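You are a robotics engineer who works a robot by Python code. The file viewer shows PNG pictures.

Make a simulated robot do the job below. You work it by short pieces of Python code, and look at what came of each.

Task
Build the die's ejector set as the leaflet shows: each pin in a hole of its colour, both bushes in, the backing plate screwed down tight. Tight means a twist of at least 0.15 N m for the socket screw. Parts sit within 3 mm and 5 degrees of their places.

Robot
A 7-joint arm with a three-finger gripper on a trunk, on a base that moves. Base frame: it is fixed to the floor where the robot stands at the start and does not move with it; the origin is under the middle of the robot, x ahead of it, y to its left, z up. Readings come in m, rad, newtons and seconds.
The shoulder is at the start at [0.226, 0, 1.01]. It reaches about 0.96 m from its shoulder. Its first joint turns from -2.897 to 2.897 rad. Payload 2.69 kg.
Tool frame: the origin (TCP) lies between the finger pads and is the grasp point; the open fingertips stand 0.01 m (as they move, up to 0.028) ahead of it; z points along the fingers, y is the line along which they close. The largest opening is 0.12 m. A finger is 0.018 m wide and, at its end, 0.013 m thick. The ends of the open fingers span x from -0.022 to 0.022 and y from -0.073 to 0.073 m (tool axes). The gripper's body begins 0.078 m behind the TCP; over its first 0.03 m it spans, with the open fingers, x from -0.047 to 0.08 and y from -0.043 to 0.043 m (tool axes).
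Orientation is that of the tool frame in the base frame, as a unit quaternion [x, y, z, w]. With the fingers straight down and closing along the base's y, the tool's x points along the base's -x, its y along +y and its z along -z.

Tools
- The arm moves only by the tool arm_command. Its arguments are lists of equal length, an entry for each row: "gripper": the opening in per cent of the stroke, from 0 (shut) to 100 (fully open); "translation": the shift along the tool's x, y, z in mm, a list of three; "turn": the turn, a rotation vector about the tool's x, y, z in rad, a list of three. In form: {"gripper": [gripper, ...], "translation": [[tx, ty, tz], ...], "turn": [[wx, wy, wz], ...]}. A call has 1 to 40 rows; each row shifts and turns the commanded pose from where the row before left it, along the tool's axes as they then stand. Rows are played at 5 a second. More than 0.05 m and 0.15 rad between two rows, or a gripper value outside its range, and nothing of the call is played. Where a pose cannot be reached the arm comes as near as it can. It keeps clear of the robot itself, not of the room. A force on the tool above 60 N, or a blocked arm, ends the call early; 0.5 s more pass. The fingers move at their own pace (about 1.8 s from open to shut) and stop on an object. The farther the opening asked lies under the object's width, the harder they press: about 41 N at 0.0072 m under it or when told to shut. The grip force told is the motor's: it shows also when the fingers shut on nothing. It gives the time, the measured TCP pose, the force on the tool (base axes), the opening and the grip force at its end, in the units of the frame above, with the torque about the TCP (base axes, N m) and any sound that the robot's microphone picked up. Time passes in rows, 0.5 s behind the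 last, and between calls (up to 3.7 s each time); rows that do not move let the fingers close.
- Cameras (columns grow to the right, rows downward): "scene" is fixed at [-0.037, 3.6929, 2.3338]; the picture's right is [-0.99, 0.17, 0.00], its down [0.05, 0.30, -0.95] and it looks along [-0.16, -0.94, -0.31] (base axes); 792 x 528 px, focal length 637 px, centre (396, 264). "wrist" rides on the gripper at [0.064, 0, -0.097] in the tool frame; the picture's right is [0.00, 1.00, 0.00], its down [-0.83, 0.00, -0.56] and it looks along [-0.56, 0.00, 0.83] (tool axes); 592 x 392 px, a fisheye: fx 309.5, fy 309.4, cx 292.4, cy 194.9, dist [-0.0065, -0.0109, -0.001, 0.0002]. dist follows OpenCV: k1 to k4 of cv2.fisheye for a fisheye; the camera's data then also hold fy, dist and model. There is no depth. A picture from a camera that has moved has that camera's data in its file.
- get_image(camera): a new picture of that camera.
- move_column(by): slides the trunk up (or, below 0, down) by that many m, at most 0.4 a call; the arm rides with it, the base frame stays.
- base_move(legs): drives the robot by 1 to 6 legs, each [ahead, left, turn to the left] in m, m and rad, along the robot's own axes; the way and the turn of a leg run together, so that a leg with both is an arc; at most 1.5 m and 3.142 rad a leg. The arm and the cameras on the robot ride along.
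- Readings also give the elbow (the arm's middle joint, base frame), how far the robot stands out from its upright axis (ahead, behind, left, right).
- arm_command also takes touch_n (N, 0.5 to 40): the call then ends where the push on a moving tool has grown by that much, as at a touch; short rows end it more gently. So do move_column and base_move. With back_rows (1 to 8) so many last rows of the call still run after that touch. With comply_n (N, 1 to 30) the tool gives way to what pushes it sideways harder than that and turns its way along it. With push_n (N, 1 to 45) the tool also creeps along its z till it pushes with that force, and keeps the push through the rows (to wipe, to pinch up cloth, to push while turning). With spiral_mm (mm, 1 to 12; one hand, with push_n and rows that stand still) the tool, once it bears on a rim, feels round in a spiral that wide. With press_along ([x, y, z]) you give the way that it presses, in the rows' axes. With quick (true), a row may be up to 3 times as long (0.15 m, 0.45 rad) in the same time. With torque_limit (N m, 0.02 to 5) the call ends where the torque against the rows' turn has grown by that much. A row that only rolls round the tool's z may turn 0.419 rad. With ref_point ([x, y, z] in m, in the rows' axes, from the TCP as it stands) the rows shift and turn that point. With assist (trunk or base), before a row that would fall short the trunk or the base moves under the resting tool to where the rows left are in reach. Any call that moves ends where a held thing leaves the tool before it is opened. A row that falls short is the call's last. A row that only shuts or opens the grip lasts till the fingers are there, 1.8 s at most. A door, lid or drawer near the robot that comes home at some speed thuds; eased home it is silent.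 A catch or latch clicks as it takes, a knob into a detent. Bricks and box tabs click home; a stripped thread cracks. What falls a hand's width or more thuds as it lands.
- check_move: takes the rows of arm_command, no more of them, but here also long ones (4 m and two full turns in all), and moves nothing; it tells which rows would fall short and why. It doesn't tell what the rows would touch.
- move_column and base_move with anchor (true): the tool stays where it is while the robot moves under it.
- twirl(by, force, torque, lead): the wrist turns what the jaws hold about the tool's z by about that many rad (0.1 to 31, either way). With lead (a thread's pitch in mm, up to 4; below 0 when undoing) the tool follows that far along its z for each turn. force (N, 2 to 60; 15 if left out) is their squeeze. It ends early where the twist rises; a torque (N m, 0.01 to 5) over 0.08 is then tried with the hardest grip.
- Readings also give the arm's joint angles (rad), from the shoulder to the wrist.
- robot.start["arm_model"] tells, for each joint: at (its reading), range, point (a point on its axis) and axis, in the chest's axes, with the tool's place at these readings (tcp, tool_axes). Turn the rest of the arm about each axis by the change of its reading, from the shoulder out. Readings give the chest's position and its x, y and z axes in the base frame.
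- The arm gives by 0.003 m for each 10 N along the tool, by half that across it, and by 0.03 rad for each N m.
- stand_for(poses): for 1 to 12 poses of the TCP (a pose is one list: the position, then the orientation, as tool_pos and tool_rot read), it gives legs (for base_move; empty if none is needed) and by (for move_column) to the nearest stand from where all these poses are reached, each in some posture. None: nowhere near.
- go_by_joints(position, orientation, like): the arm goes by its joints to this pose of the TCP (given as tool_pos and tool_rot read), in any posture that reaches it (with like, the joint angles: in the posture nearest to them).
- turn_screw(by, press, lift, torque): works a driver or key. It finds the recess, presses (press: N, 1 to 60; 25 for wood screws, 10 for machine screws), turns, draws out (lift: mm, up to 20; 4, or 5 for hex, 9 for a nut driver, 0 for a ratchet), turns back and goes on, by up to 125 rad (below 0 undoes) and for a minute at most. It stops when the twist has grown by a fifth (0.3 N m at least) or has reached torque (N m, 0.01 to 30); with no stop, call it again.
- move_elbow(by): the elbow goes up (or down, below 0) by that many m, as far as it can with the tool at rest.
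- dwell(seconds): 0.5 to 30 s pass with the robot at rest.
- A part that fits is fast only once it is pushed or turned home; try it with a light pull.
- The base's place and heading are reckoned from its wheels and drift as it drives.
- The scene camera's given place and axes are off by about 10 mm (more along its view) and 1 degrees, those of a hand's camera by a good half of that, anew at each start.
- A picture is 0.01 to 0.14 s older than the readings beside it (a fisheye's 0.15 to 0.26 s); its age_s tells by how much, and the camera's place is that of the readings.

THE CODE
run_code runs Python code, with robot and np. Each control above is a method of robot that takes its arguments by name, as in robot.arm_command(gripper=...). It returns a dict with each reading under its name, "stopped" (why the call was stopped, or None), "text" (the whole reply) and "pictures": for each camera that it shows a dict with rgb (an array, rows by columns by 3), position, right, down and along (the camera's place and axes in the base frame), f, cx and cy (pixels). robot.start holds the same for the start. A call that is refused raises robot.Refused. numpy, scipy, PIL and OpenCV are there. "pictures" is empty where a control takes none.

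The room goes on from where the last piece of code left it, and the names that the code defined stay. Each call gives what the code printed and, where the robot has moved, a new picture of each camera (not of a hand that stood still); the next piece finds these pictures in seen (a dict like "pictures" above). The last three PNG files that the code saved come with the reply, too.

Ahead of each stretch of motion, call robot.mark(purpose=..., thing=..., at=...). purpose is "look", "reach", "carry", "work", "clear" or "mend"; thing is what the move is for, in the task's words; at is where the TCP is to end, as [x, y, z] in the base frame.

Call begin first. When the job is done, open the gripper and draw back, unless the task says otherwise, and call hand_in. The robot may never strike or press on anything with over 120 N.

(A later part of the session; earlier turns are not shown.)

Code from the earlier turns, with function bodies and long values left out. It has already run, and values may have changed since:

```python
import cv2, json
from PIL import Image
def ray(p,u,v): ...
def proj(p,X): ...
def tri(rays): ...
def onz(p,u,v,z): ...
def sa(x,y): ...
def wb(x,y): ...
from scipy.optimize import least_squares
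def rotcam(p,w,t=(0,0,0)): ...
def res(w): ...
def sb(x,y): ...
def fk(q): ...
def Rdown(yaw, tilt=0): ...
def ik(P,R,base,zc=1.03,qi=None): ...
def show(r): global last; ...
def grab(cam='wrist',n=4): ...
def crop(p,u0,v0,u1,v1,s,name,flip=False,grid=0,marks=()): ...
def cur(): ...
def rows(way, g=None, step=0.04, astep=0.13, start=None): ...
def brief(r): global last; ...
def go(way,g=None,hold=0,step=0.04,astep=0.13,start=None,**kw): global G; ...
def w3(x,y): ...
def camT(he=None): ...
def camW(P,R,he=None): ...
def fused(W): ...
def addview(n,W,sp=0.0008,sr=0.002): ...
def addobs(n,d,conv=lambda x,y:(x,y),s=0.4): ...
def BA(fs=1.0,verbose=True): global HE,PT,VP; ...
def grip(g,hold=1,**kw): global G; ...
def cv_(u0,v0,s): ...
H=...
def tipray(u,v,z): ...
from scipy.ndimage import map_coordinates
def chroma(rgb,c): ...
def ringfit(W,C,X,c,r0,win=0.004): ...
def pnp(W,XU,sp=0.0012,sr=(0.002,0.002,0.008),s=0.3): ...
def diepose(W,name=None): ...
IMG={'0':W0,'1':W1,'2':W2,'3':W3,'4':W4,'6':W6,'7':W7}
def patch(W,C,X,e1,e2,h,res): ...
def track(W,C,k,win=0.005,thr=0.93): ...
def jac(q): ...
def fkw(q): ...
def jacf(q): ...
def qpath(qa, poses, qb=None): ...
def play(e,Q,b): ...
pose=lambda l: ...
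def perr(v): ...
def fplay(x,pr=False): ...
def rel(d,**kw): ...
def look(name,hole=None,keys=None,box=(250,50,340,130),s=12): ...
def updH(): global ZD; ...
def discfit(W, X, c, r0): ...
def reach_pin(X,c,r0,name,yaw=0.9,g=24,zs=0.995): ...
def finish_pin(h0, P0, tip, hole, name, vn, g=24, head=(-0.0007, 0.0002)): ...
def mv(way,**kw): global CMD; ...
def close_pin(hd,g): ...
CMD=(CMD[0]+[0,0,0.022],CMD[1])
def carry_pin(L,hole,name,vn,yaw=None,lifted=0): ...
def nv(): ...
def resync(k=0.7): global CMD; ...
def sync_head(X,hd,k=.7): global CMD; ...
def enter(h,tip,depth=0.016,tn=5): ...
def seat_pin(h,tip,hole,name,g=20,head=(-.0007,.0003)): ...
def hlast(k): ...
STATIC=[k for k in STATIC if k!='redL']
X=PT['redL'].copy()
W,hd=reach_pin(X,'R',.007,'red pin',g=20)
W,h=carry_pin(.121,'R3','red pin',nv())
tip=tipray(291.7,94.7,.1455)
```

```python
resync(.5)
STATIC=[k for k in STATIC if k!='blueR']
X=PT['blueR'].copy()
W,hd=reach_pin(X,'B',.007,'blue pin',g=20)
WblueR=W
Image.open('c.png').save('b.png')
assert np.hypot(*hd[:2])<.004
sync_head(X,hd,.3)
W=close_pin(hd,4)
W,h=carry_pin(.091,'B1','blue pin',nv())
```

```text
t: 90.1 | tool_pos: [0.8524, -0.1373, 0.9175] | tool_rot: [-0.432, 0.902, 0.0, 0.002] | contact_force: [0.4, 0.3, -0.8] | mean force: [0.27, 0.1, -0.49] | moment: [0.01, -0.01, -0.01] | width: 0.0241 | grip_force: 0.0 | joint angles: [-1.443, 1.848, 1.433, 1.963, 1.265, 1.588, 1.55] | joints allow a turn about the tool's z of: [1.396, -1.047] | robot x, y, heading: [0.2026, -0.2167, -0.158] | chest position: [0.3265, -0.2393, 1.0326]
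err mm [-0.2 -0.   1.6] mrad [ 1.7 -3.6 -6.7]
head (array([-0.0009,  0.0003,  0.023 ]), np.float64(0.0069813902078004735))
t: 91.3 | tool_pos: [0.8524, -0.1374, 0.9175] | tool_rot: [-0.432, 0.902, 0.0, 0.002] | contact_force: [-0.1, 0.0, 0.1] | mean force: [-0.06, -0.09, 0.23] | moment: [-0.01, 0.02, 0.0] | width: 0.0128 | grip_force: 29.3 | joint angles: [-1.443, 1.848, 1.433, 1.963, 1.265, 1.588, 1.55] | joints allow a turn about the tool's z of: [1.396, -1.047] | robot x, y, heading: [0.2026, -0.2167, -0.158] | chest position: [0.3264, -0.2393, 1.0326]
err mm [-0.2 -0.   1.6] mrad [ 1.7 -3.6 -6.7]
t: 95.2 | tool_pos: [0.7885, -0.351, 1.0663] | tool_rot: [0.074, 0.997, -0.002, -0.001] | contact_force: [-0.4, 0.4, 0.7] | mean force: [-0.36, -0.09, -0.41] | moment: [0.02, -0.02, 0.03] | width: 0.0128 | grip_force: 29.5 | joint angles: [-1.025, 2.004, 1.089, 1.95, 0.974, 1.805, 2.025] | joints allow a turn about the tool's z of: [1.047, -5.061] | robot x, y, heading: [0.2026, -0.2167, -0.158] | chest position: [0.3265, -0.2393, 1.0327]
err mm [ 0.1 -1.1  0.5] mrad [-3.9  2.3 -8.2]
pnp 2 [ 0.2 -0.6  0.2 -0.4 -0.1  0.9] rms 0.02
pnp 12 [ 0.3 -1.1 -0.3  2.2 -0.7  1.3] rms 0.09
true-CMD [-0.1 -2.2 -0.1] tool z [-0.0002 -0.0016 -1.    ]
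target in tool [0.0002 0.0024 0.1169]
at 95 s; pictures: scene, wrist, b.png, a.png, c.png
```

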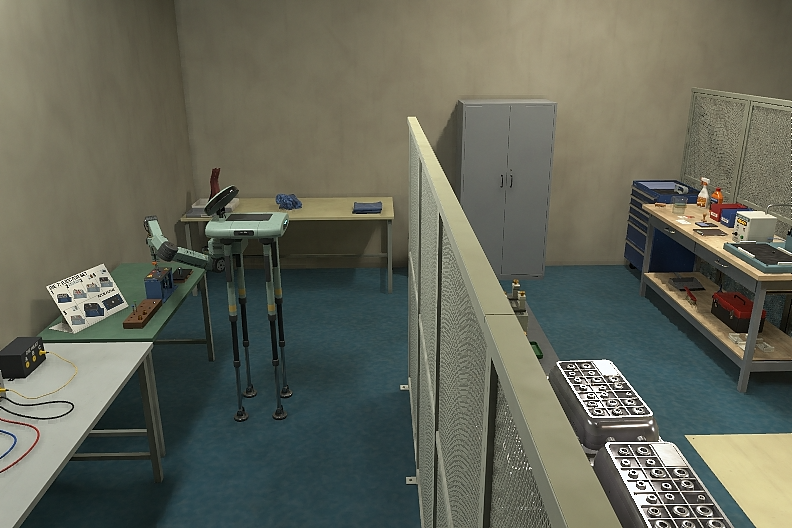

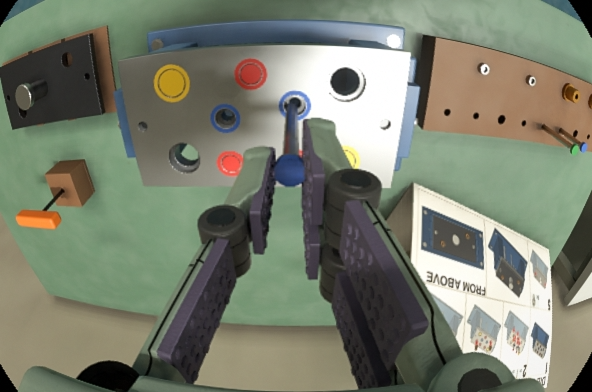

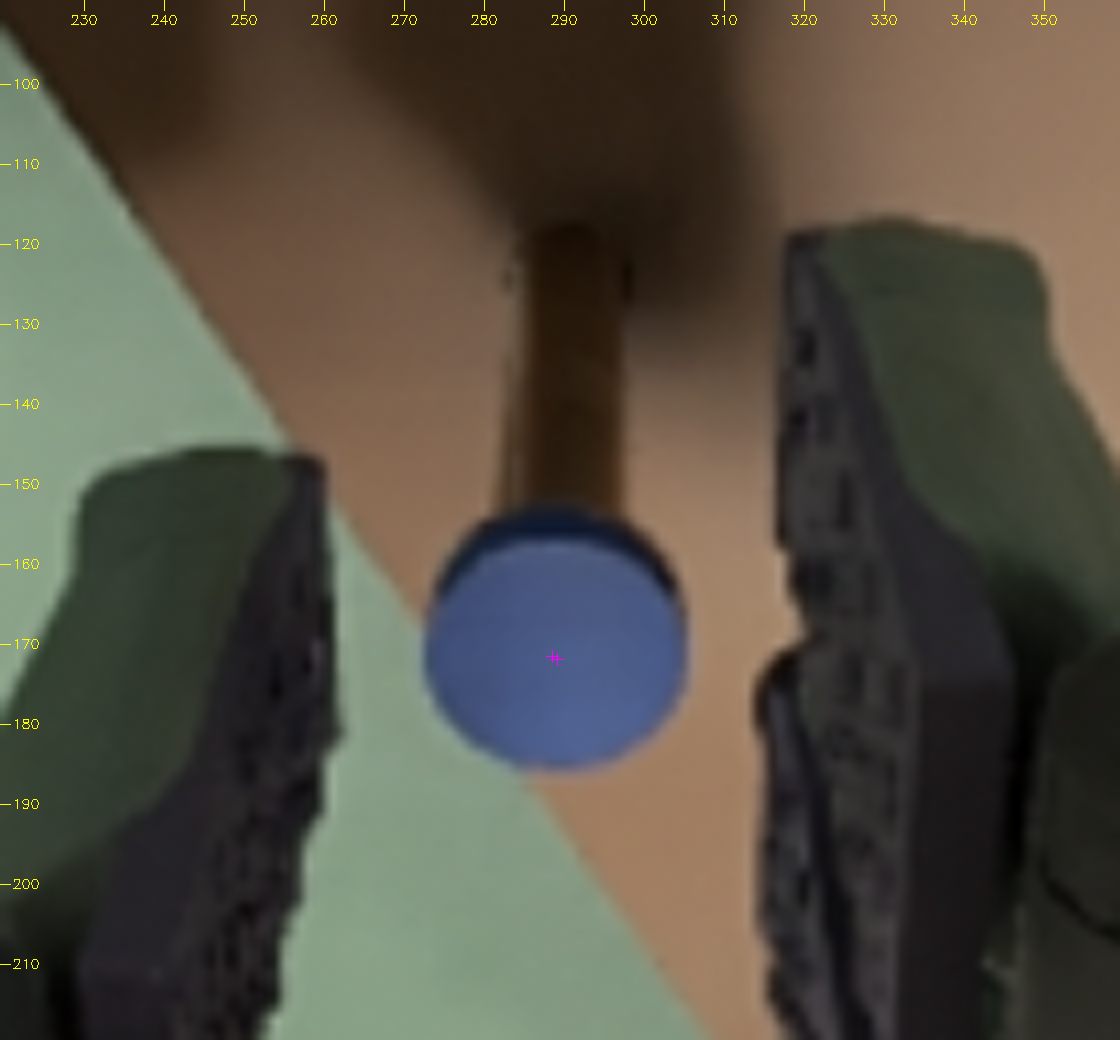

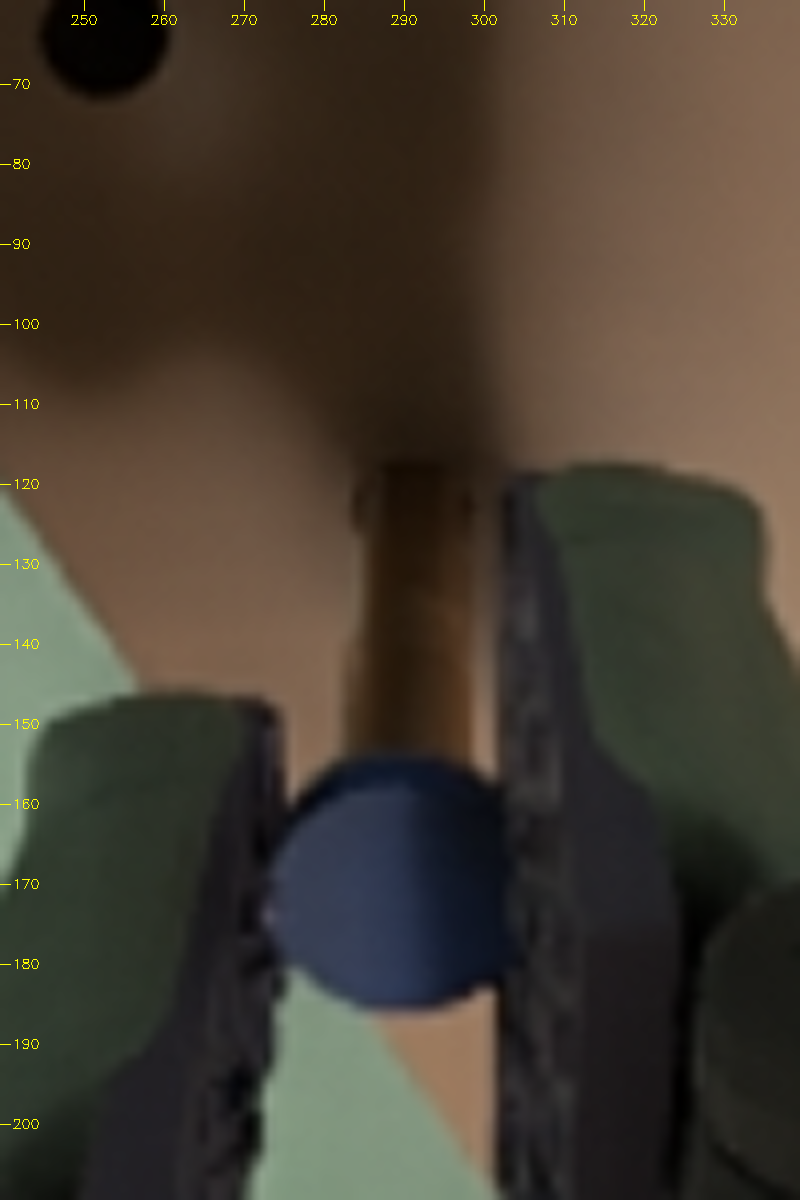

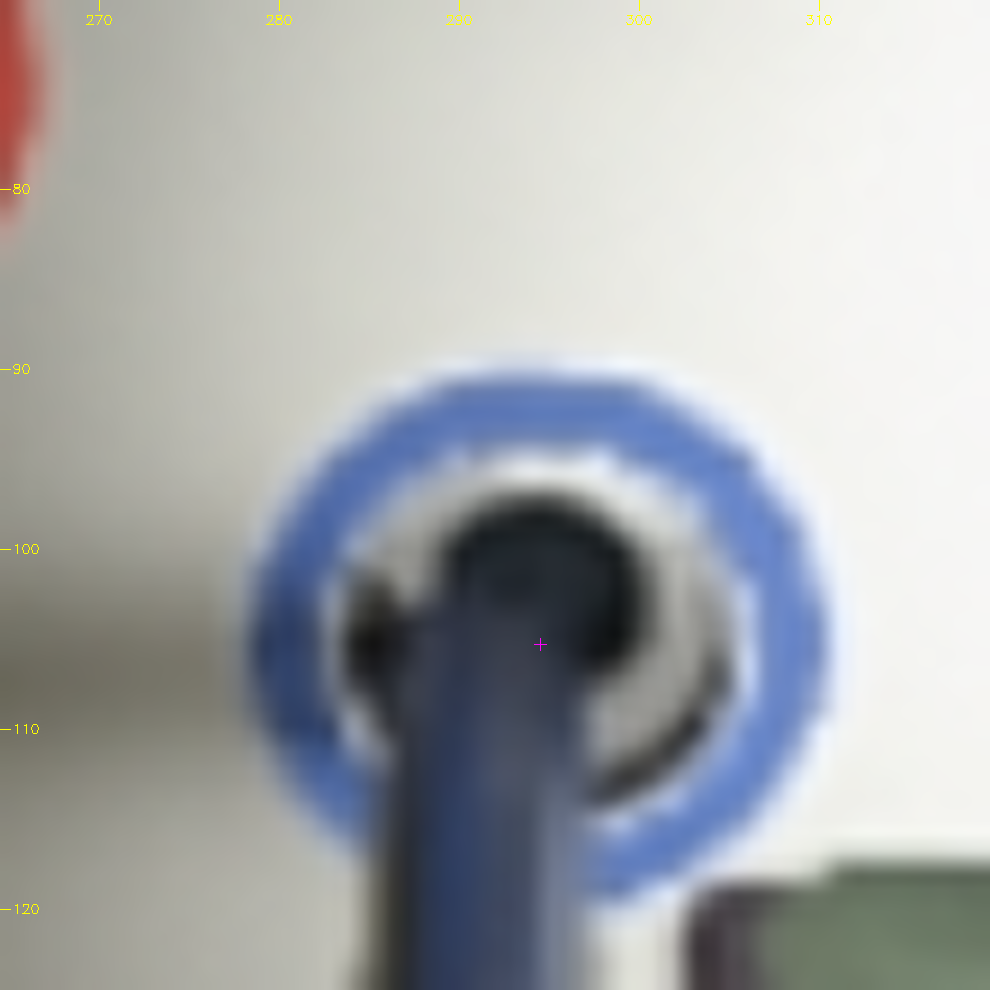

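```python
tip=tipray(291.4,107.8,.114)
print(seat_pin(h,tip,'B1','blue pin',head=(-.0007,.0003)))
```

```text
t: 96.1 | tool_pos: [0.7872, -0.3493, 1.0609] | tool_rot: [0.074, 0.997, -0.002, -0.001] | contact_force: [0.6, -0.1, 1.0] | mean force: [0.31, 0.23, -0.3] | moment: [0.02, 0.0, 0.03] | width: 0.0128 | grip_force: 29.4 | joint angles: [-1.033, 1.995, 1.093, 1.963, 0.979, 1.801, 2.026] | joints allow a turn about the tool's z of: [1.047, -5.061] | robot x, y, heading: [0.2026, -0.2167, -0.158] | chest position: [0.3264, -0.2393, 1.0327]
err mm [-0.5  0.1  0. ] mrad [-3.9  2.3 -8.2]
pnp 2 [-0.1  0.3  0.4 -0.1  0.   0.5] rms 0.03
pnp 10 [-0.2  0.4  0.5 -0.3 -0.9  0.1] rms 0.05
true-CMD [-0.4  0.6  0.6] tool z [ 0.0002 -0.0033 -1.    ]
target in tool [-0.0011 -0.0005  0.1127]
tip [-0.0007  0.0003  0.114 ] shift [-0.0004 -0.0008 -0.0013]
t: 97.6 | tool_pos: [0.788, -0.3498, 1.0471] | tool_rot: [0.074, 0.997, 0.0, 0.001] | contact_force: [-0.8, -1.8, -0.7] | moment: [-0.16, 0.1, 0.03] | width: 0.0128 | grip_force: 29.3 | joint angles: [-1.04, 1.99, 1.119, 1.991, 0.995, 1.768, 2.025] | joints allow a turn about the tool's z of: [1.047, -5.061] | robot x, y, heading: [0.2025, -0.2167, -0.158] | chest position: [0.3264, -0.2395, 1.0327]
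err mm [0.1 0.2 0.9] mrad [-0.1 -2.  -8.2]
t: 99.3 | tool_pos: [0.7881, -0.3499, 0.9829] | tool_rot: [0.074, 0.997, -0.001, 0.0] | contact_force: [-0.8, -4.6, 0.3] | moment: [-0.15, 0.01, 0.02] | width: 0.0128 | grip_force: 29.1 | joint angles: [-1.047, 1.911, 1.22, 2.105, 1.1, 1.679, 1.99] | joints allow a turn about the tool's z of: [1.047, -5.061] | robot x, y, heading: [0.2025, -0.2167, -0.158] | chest position: [0.3264, -0.2395, 1.0327]
err mm [0.1 0.1 1.2] mrad [-2.   0.1 -8.2]
t: 100.3 | tool_pos: [0.7882, -0.3487, 0.9835] | tool_rot: [0.074, 0.997, -0.001, 0.0] | contact_force: [0.2, 0.0, -0.7] | mean force: [-0.01, -0.76, 0.24] | moment: [0.0, -0.02, 0.02] | width: 0.0236 | grip_force: 0.0 | joint angles: [-1.049, 1.909, 1.22, 2.105, 1.1, 1.681, 1.99] | joints allow a turn about the tool's z of: [1.047, -5.061] | robot x, y, heading: [0.2026, -0.2167, -0.158] | chest position: [0.3264, -0.2393, 1.0327]
err mm [0.2 1.3 1.8] mrad [-2.   0.1 -8.2]
pnp 9 [-0.3  0.9 -0.8 -1.4 -2.5  1.7] rms 0.10
true-CMD [-0.9  1.9  0.6] tool z [ 0.0024 -0.0032 -1.    ]
target in tool [-0.0014 -0.0015  0.0334]
True
at 100 s; pictures: scene, wrist, b.png, c.png
```

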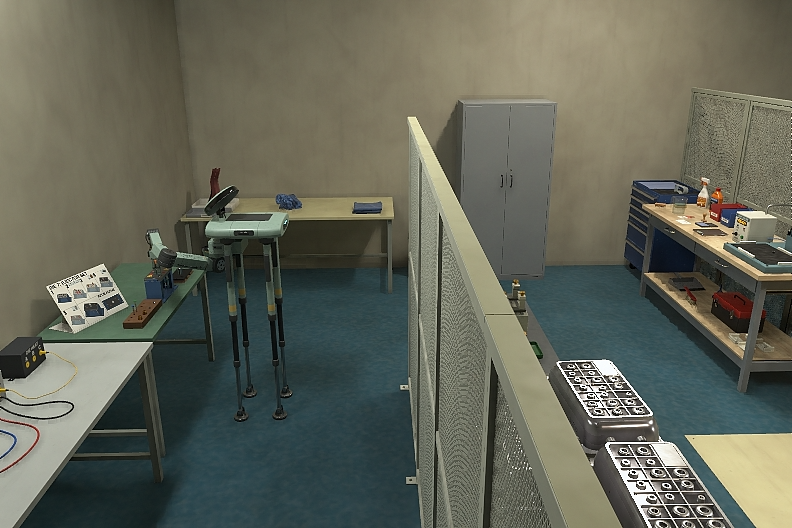

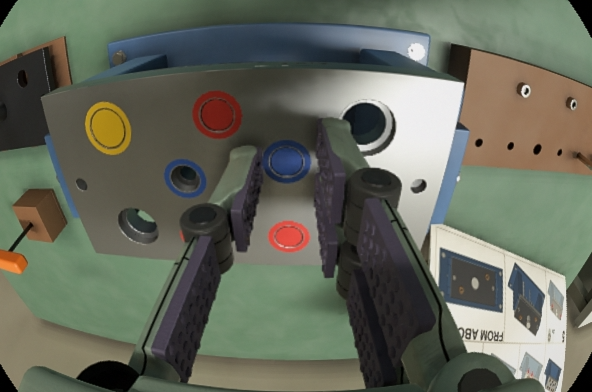

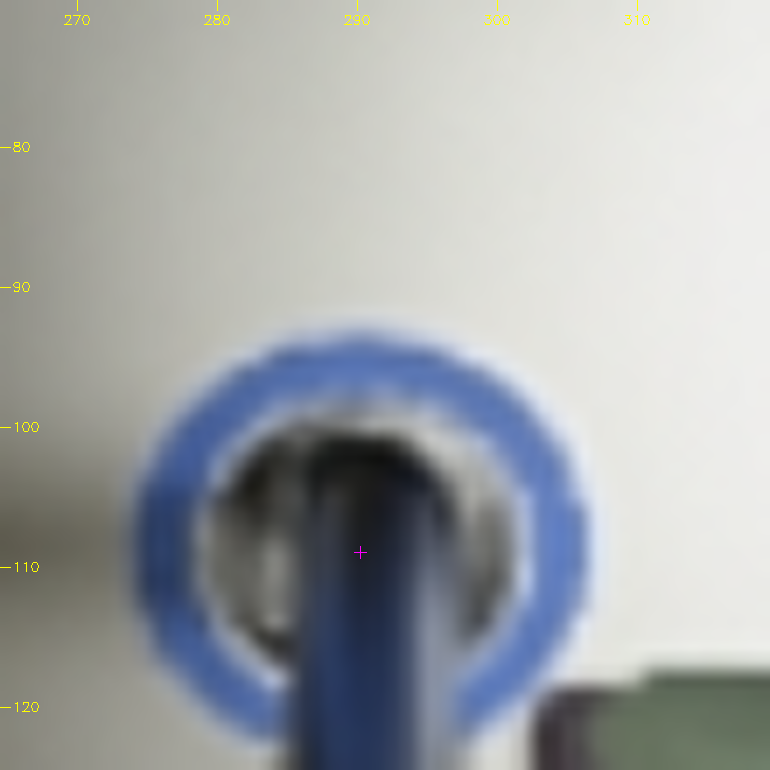

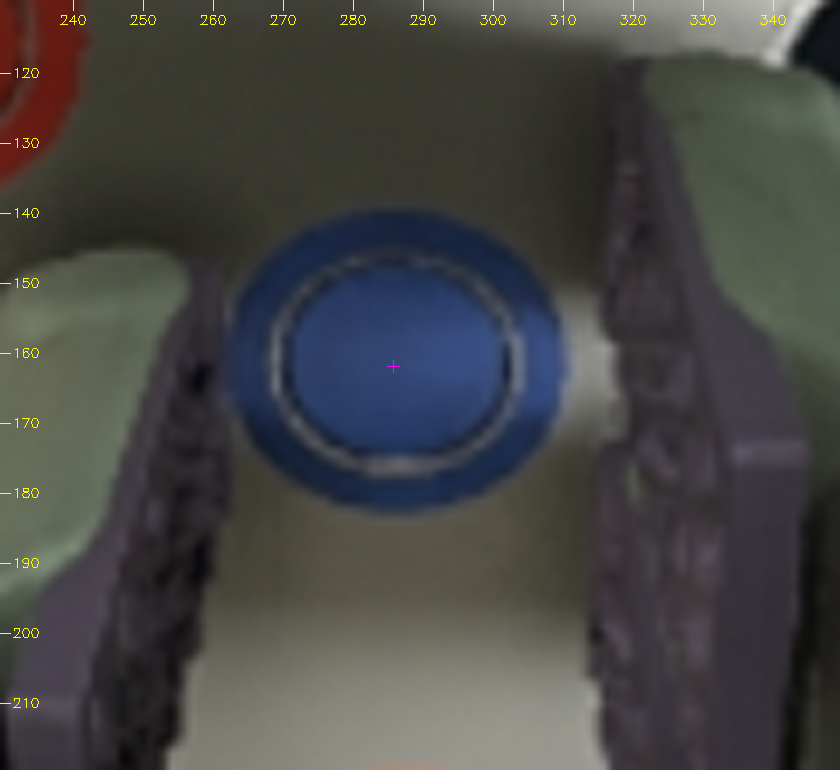

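```python
ringfit0=ringfit
def ringfit(W,C,X,c,r0,win=0.004):
    f=ringfit0(W,C,X,c,r0,win)
    if f: return f
    ch=chroma(W['rgb'],c);X=np.array(X,float);ro=r0+.0018
    an=np.linspace(0,2*np.pi,48,endpoint=False);E=np.c_[np.cos(an),np.sin(an),0*an]
    g=np.arange(-win,win+1e-9,.0005);D=np.array([(a,b,0) for a in g for b in g])
    sm=lambda Q,cv=0:(lambda uv:map_coordinates(ch,[uv[...,1],uv[...,0]],order=1,cval=cv))(proj(C,Q))
    X=X+D[(np.clip(sm(X+D[:,None]+E[None]*r0),0,.25)-np.clip(sm(X+D[:,None]+E[None]*(ro+.0015)),0,.25)).mean(1).argmax()]
    rgb=W['rgb'].astype(float);chn={'Y':2,'R':1,'B':0}[c];main={'Y':0,'R':0,'B':2}[c];ch2=rgb[...,main]-rgb[...,chn]
    for it in range(3):
        rr=ro+np.linspace(-.002,.003,21);Q=X+E[:,None]*rr[None,:,None];uv=proj(C,Q)
        v=map_coordinates(ch2,[uv[...,1],uv[...,0]],order=1,cval=np.nan);ok=np.isfinite(v).all(1);v=np.nan_to_num(v)
        ok&=v[:,0]-v[:,-1]>25
        if ok.sum()<40: return None
        gr=-np.diff(v,axis=1);w=np.clip(gr-.3*gr.max(1)[:,None],0,None);rm=(w*(rr[1:]+rr[:-1])/2).sum(1)/np.maximum(w.sum(1),1e-9)
        o=least_squares(lambda p:E[ok,:2]@p[:2]+p[2]-rm[ok],[0,0,ro],loss='soft_l1',f_scale=.0002,x_scale=1e-3);X[:2]+=o.x[:2]
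    return X,o.x[2],ok.sum()
resync(.5)
STATIC=[k for k in STATIC if k!='blueL']
X=PT['blueL'].copy()
W,hd=reach_pin(X,'B',.007,'blue pin',g=20)
WblueL=W
Image.open('c.png').save('b.png')
assert np.hypot(*hd[:2])<.004
sync_head(X,hd,.3)
W=close_pin(hd,4)
W,h=carry_pin(.091,'B2','blue pin',nv())
```

```text
t: 104.2 | tool_pos: [0.8782, 0.0303, 0.9165] | tool_rot: [-0.431, 0.902, 0.002, 0.002] | contact_force: [0.1, 0.1, 1.0] | mean force: [0.45, -0.32, -0.14] | moment: [0.02, -0.01, 0.0] | width: 0.0236 | grip_force: 0.0 | joint angles: [-1.541, 1.761, 1.449, 1.616, 1.377, 1.681, 1.993] | joints allow a turn about the tool's z of: [0.873, -2.793] | robot x, y, heading: [0.2026, -0.2167, -0.158] | chest position: [0.3267, -0.2392, 1.0329]
err mm [0.6 0.9 0.3] mrad [ 5.3 -1.9 -8.5]
head (array([ 0.0016, -0.0001,  0.023 ]), np.float64(0.006875183132627661))
t: 105.5 | tool_pos: [0.8783, 0.0276, 0.9166] | tool_rot: [-0.431, 0.902, 0.002, 0.002] | contact_force: [-0.1, 0.3, 0.2] | mean force: [-0.15, 0.14, -0.44] | moment: [0.02, 0.0, -0.01] | width: 0.0131 | grip_force: 28.9 | joint angles: [-1.541, 1.763, 1.449, 1.621, 1.377, 1.679, 1.988] | joints allow a turn about the tool's z of: [1.047, -2.793] | robot x, y, heading: [0.2026, -0.2167, -0.158] | chest position: [0.3267, -0.2392, 1.0329]
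err mm [ 1.3 -0.2  0.4] mrad [ 5.3 -1.9 -8.5]
t: 110.0 | tool_pos: [0.7911, -0.4027, 1.0686] | tool_rot: [0.071, 0.997, 0.0, 0.002] | contact_force: [-0.5, 0.1, -0.6] | mean force: [0.47, -0.23, -0.61] | moment: [0.0, 0.02, 0.03] | width: 0.0131 | grip_force: 28.4 | joint angles: [-0.883, 2.042, 1.136, 1.895, 0.977, 1.782, 1.946] | joints allow a turn about the tool's z of: [1.047, -4.887] | robot x, y, heading: [0.2026, -0.2167, -0.158] | chest position: [0.3272, -0.2382, 1.033]
err mm [ 1.3 -1.6  2.8] mrad [-0.3 -4.  -2.2]
pnp 6 [-1.  -0.7 -0.7 -1.1  0.9  0.1] rms 0.05
pnp 14 [-1.3 -0.9 -0.8  0.7 -1.4 -0. ] rms 0.08
true-CMD [-0.4 -1.8  2. ] tool z [ 0.0067  0.0003 -1.    ]
target in tool [0.0007 0.0017 0.119 ]
at 110 s; pictures: scene, wrist, b.png, a.png, c.png
```

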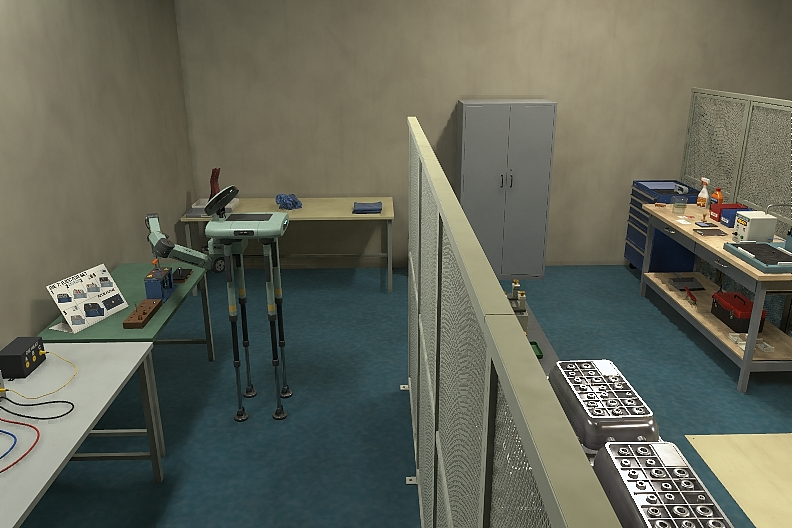

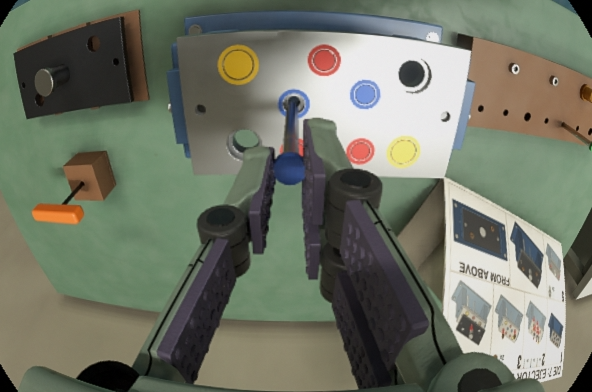

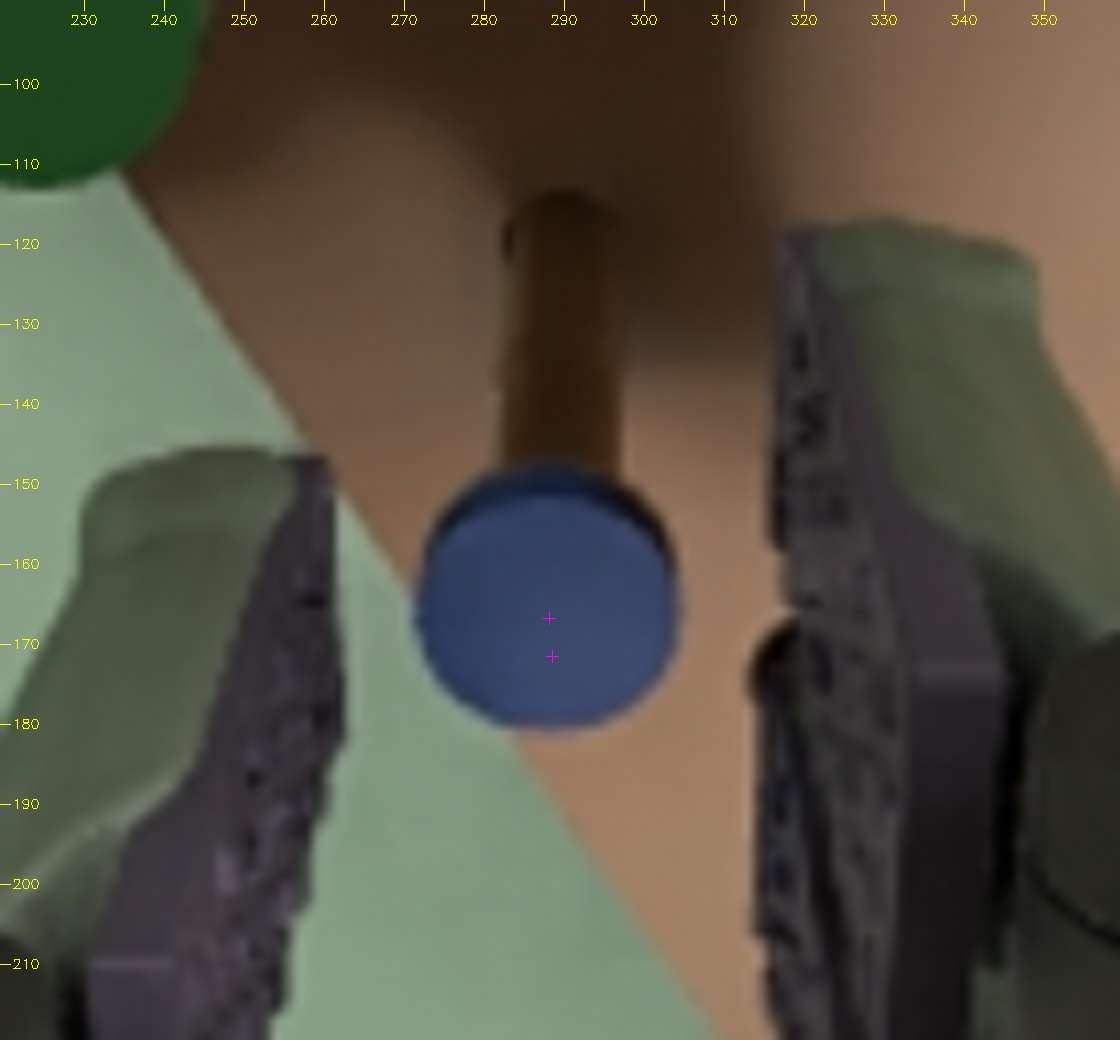

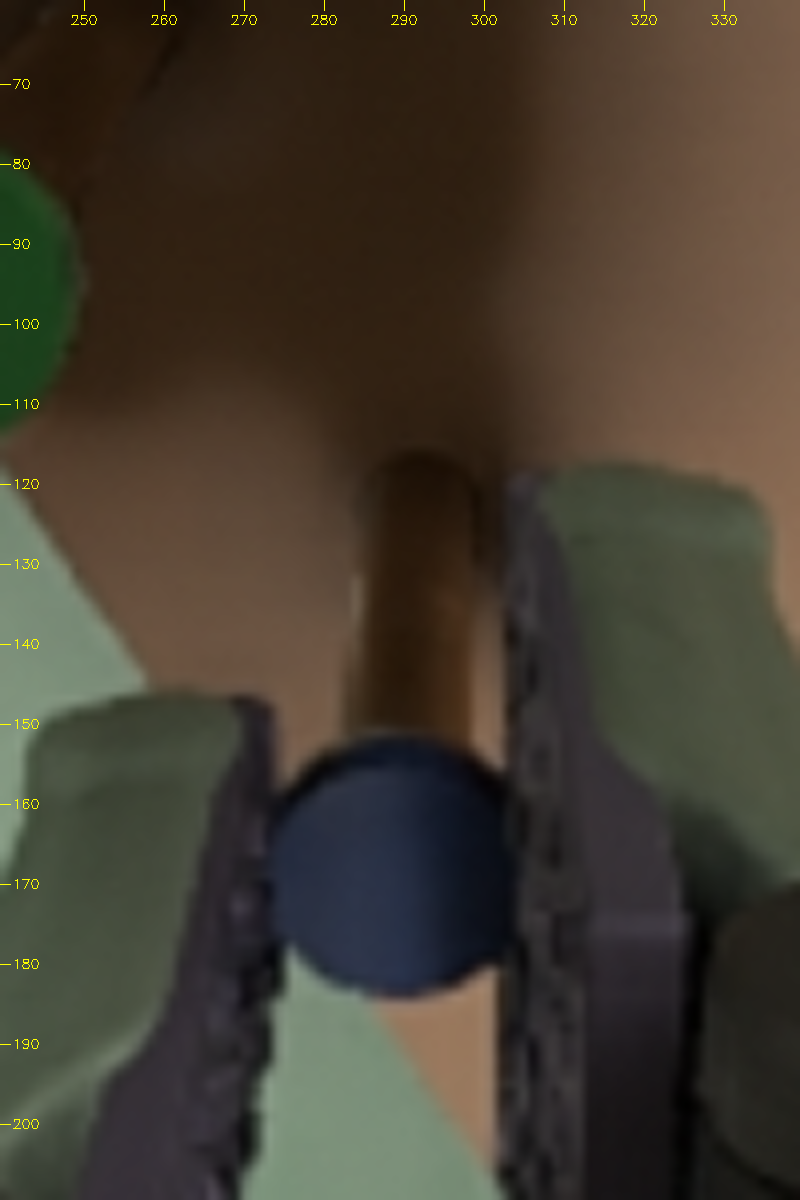

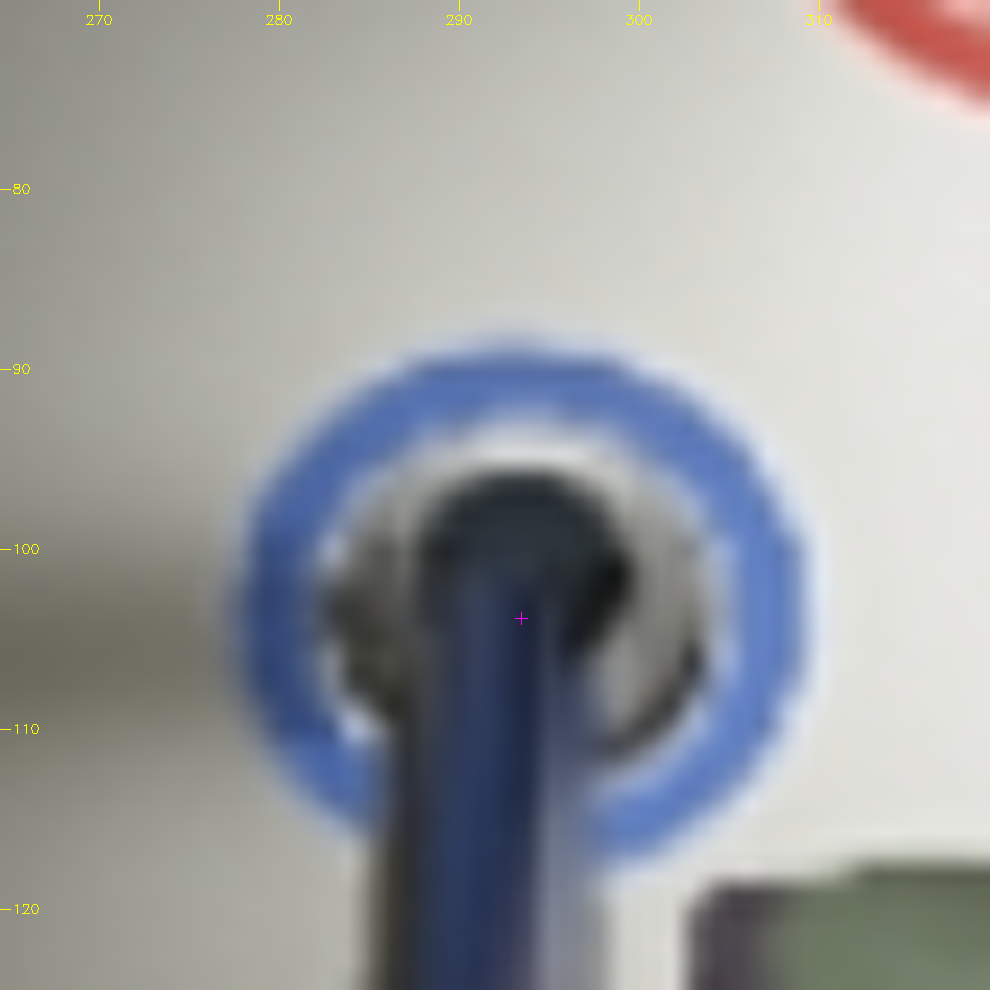

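```python
tip=tipray(291.8,107.0,.1145)
print(seat_pin(h,tip,'B2','blue pin',head=(-.0002,.0004)))
```

```text
t: 110.9 | tool_pos: [0.7892, -0.4005, 1.0619] | tool_rot: [0.071, 0.997, 0.0, 0.002] | contact_force: [0.5, 0.9, 0.1] | mean force: [-0.17, -0.12, -0.47] | moment: [-0.01, 0.0, -0.01] | width: 0.0131 | grip_force: 27.8 | joint angles: [-0.888, 2.033, 1.14, 1.911, 0.984, 1.773, 1.941] | joints allow a turn about the tool's z of: [1.047, -4.887] | robot x, y, heading: [0.2026, -0.2167, -0.158] | chest position: [0.3272, -0.2382, 1.033]
err mm [0.3 0.9 1.2] mrad [-0.3 -4.  -2.2]
pnp 6 [ 0.8 -0.6  0.4 -1.   0.2  1.4] rms 0.08
pnp 13 [ 0.6 -0.8  0.3  0.6 -1.9  1.7] rms 0.08
true-CMD [0.3 0.3 1.3] tool z [ 0.0066  0.0007 -1.    ]
target in tool [ 0.0001 -0.0001  0.1132]
tip [-0.0003  0.0005  0.1145] shift [ 0.0004 -0.0006 -0.0013]
t: 112.3 | tool_pos: [0.7884, -0.4007, 1.0459] | tool_rot: [0.071, 0.997, 0.0, 0.002] | contact_force: [0.5, 0.2, -0.7] | moment: [0.01, 0.02, 0.02] | width: 0.0131 | grip_force: 28.2 | joint angles: [-0.892, 2.014, 1.162, 1.946, 1.007, 1.747, 1.929] | joints allow a turn about the tool's z of: [1.222, -4.887] | robot x, y, heading: [0.2026, -0.2167, -0.158] | chest position: [0.3271, -0.2382, 1.033]
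err mm [-0.1  1.1 -0.2] mrad [-0.3 -4.  -2.2]
t: 114.0 | tool_pos: [0.7887, -0.4007, 0.9817] | tool_rot: [0.071, 0.997, 0.001, 0.002] | contact_force: [-0.2, -0.2, -0.2] | moment: [-0.01, 0.01, 0.03] | width: 0.0128 | grip_force: 27.9 | joint angles: [-0.899, 1.934, 1.262, 2.059, 1.112, 1.655, 1.892] | joints allow a turn about the tool's z of: [1.222, -4.887] | robot x, y, heading: [0.2026, -0.2167, -0.158] | chest position: [0.3272, -0.2382, 1.033]
err mm [0.1 1.  0.6] mrad [ 1.7 -4.1 -2.2]
t: 115.0 | tool_pos: [0.7879, -0.4005, 0.9815] | tool_rot: [0.071, 0.997, 0.0, 0.002] | contact_force: [0.4, -1.0, 1.4] | mean force: [0.02, -0.38, 1.18] | moment: [0.01, 0.07, 0.02] | width: 0.0237 | grip_force: 0.1 | joint angles: [-0.897, 1.936, 1.262, 2.058, 1.11, 1.655, 1.892] | joints allow a turn about the tool's z of: [1.222, -4.887] | robot x, y, heading: [0.2026, -0.2167, -0.158] | chest position: [0.327, -0.2382, 1.0331]
err mm [-0.7  1.2  0.4] mrad [-0.3 -4.  -2.2]
pnp 6 [ 0.5 -0.6 -0.6 -1.1  0.8  0.6] rms 0.06
pnp 12 [ 0.4 -0.7 -0.7  0.4 -2.4  0.5] rms 0.12
true-CMD [-0.4  0.3 -1. ] tool z [ 0.0066  0.0002 -1.    ]
target in tool [-0.0013  0.0004  0.0312]
True
at 115 s; pictures: scene, wrist, b.png, c.png
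```

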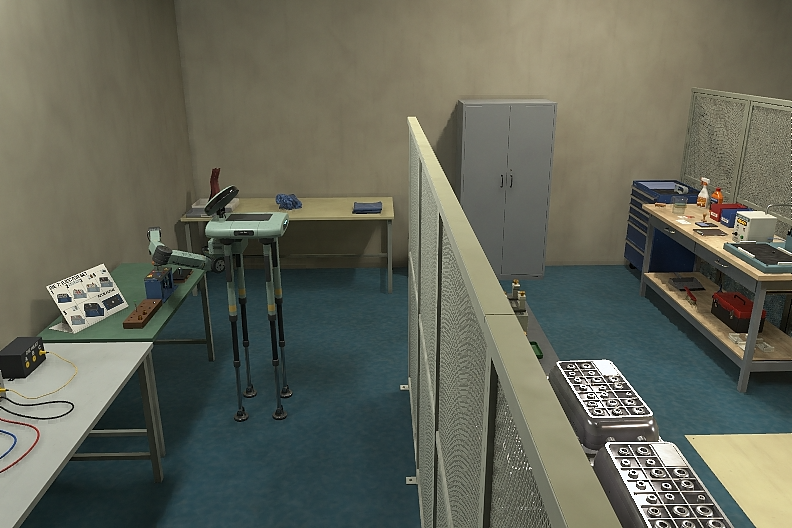

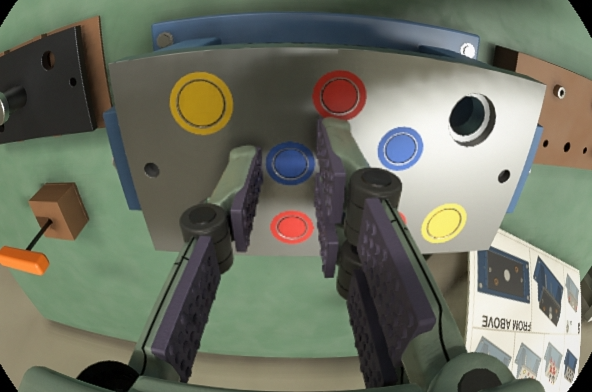

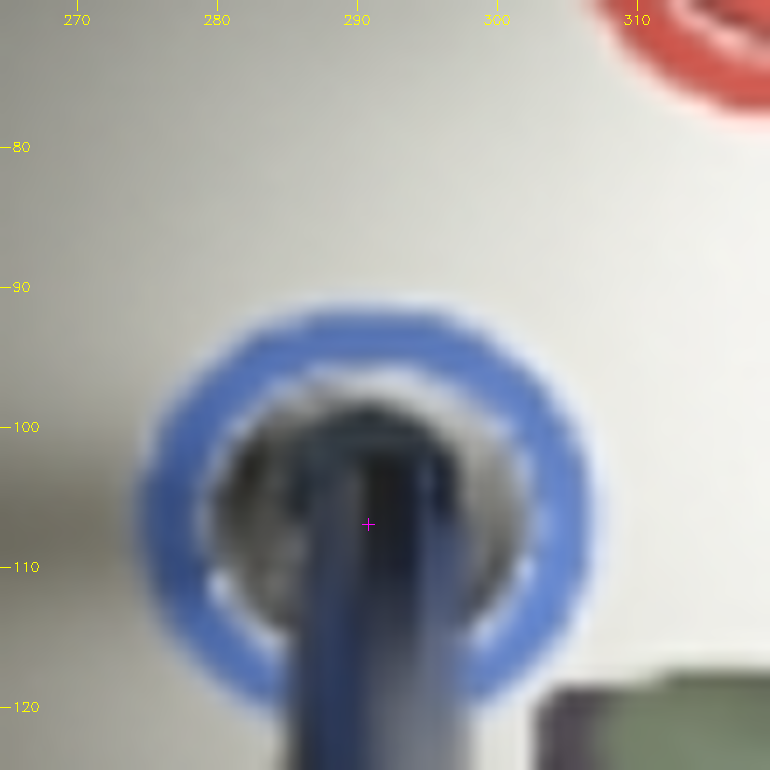

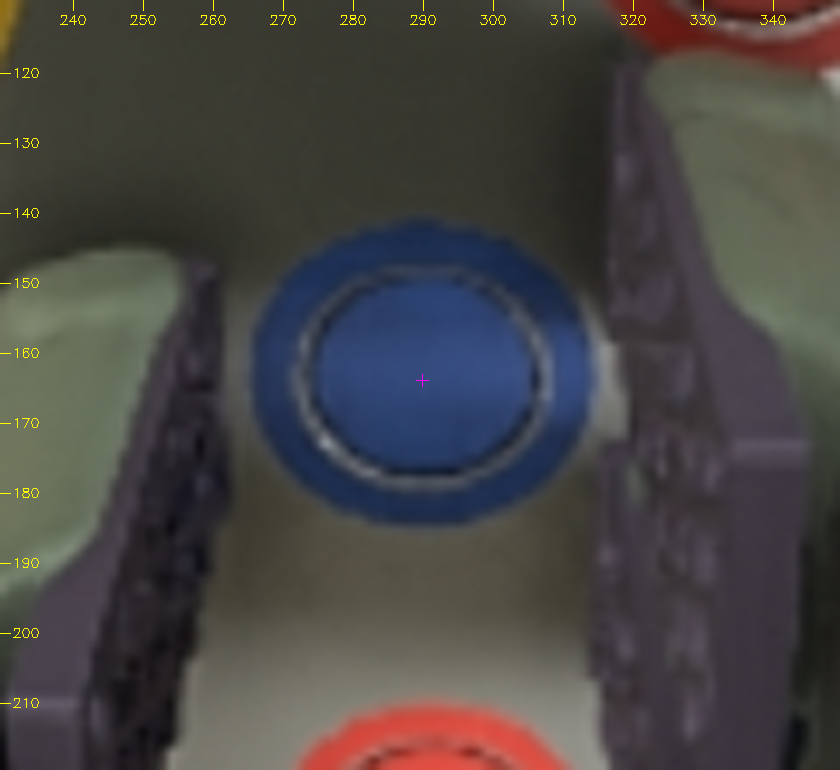

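```python
def ortho(v,X,h,res=0.0001,cam=None,W=None):
    C=camW(*VP[v]) if cam is None else cam;W=IMG[v] if W is None else W
    g=np.arange(-round(h/res),round(h/res)+1)*res
    uv=proj(C,np.array(X)-g[None,:,None]*np.array([0,1.,0])-g[:,None,None]*np.array([1.,0,0])).astype(np.float32)
    return cv2.remap(W['rgb'],uv[...,0],uv[...,1],cv2.INTER_CUBIC)
def sheet(items,name,h=0.016,res=0.0001,cols=5):
    T=[]
    for v,X,rs in items:
        im=ortho(v,X,h,res).copy();c=im.shape[0]//2
        for r in rs:
            for a in range(0,360,15): cv2.ellipse(im,(c,c),(int(round(r/res)),)*2,0,a,a+6,(255,0,255),1)
        cv2.drawMarker(im,(c,c),(255,0,255),cv2.MARKER_CROSS,10,1);cv2.putText(im,v,(4,16),0,.5,(255,255,0),1);T.append(im)
    while len(T)%cols: T.append(T[0]*0)
    Image.fromarray(np.vstack([np.hstack(T[i:i+cols]) for i in range(0,len(T),cols)])).save(name)
print([(v,np.round(VP[v][0],3).tolist()) for v in VP])
vs=list(VP)
sheet([(v,H['U1'],[.0125]) for v in['11','13','22',vs[-4],vs[-2]]]+[(v,H['U2'],[.0125]) for v in['11','13','22','26','27']]+[(v,H['T1'],[.004]) for v in['11','13','22',vs[-4],vs[-1]]]+[(v,H['T2'],[.004]) for v in['14','22','26','27',vs[-1]]],'a.png')
crop(WblueL,330,40,520,230,6,'b.png',grid=20)
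print(PT['bushL'],PT['bushR'],PT['rackc'],PT['screwL'],PT['screwR'])
```

```text
[('0', [0.501, 0.156, 1.001]), ('1', [0.721, -0.142, 0.999]), ('2', [0.906, -0.049, 1.039]), ('3', [0.858, -0.093, 0.988]), ('4', [0.859, -0.096, 0.953]), ('6', [0.846, -0.328, 1.122]), ('7', [0.839, -0.324, 1.105]), ('8', [0.836, -0.32, 1.098]), ('9', [0.836, -0.319, 1.095]), ('10a', [0.836, -0.319, 1.095]), ('10', [0.837, -0.321, 1.096]), ('11', [0.838, -0.32, 1.073]), ('12', [0.837, -0.32, 0.98]), ('13', [0.837, -0.321, 0.98]), ('14', [0.755, -0.434, 1.104]), ('15', [0.753, -0.436, 1.097]), ('16', [0.754, -0.434, 1.098]), ('17', [0.753, -0.435, 0.983]), ('18', [0.83, -0.357, 1.095]), ('20', [0.833, -0.355, 1.093]), ('21', [0.833, -0.356, 1.092]), ('22', [0.833, -0.355, 0.981]), ('23', [0.827, -0.405, 1.095]), ('24', [0.826, -0.407, 1.093]), ('25', [0.826, -0.407, 1.091]), ('26', [0.827, -0.406, 1.091]), ('27', [0.827, -0.407, 0.982]), ('28', [0.76, -0.378, 1.095]), ('29', [0.76, -0.375, 1.093]), ('30', [0.761, -0.376, 1.093]), ('31', [0.761, -0.375, 0.982]), ('32', [0.788, -0.352, 1.066]), ('33', [0.787, -0.349, 1.061]), ('34', [0.787, -0.348, 0.982]), ('35', [0.789, -0.403, 1.068]), ('36', [0.789, -0.401, 1.062]), ('37', [0.788, -0.401, 0.98])]
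[0.8291 0.1054 0.8579] [0.8176 0.0306 0.8582] [0.8112 0.1533 0.8361] [ 0.8048 -0.0527  0.8423] [ 0.7928 -0.1324  0.843 ]
at 115 s; pictures: a.png, b.png
```

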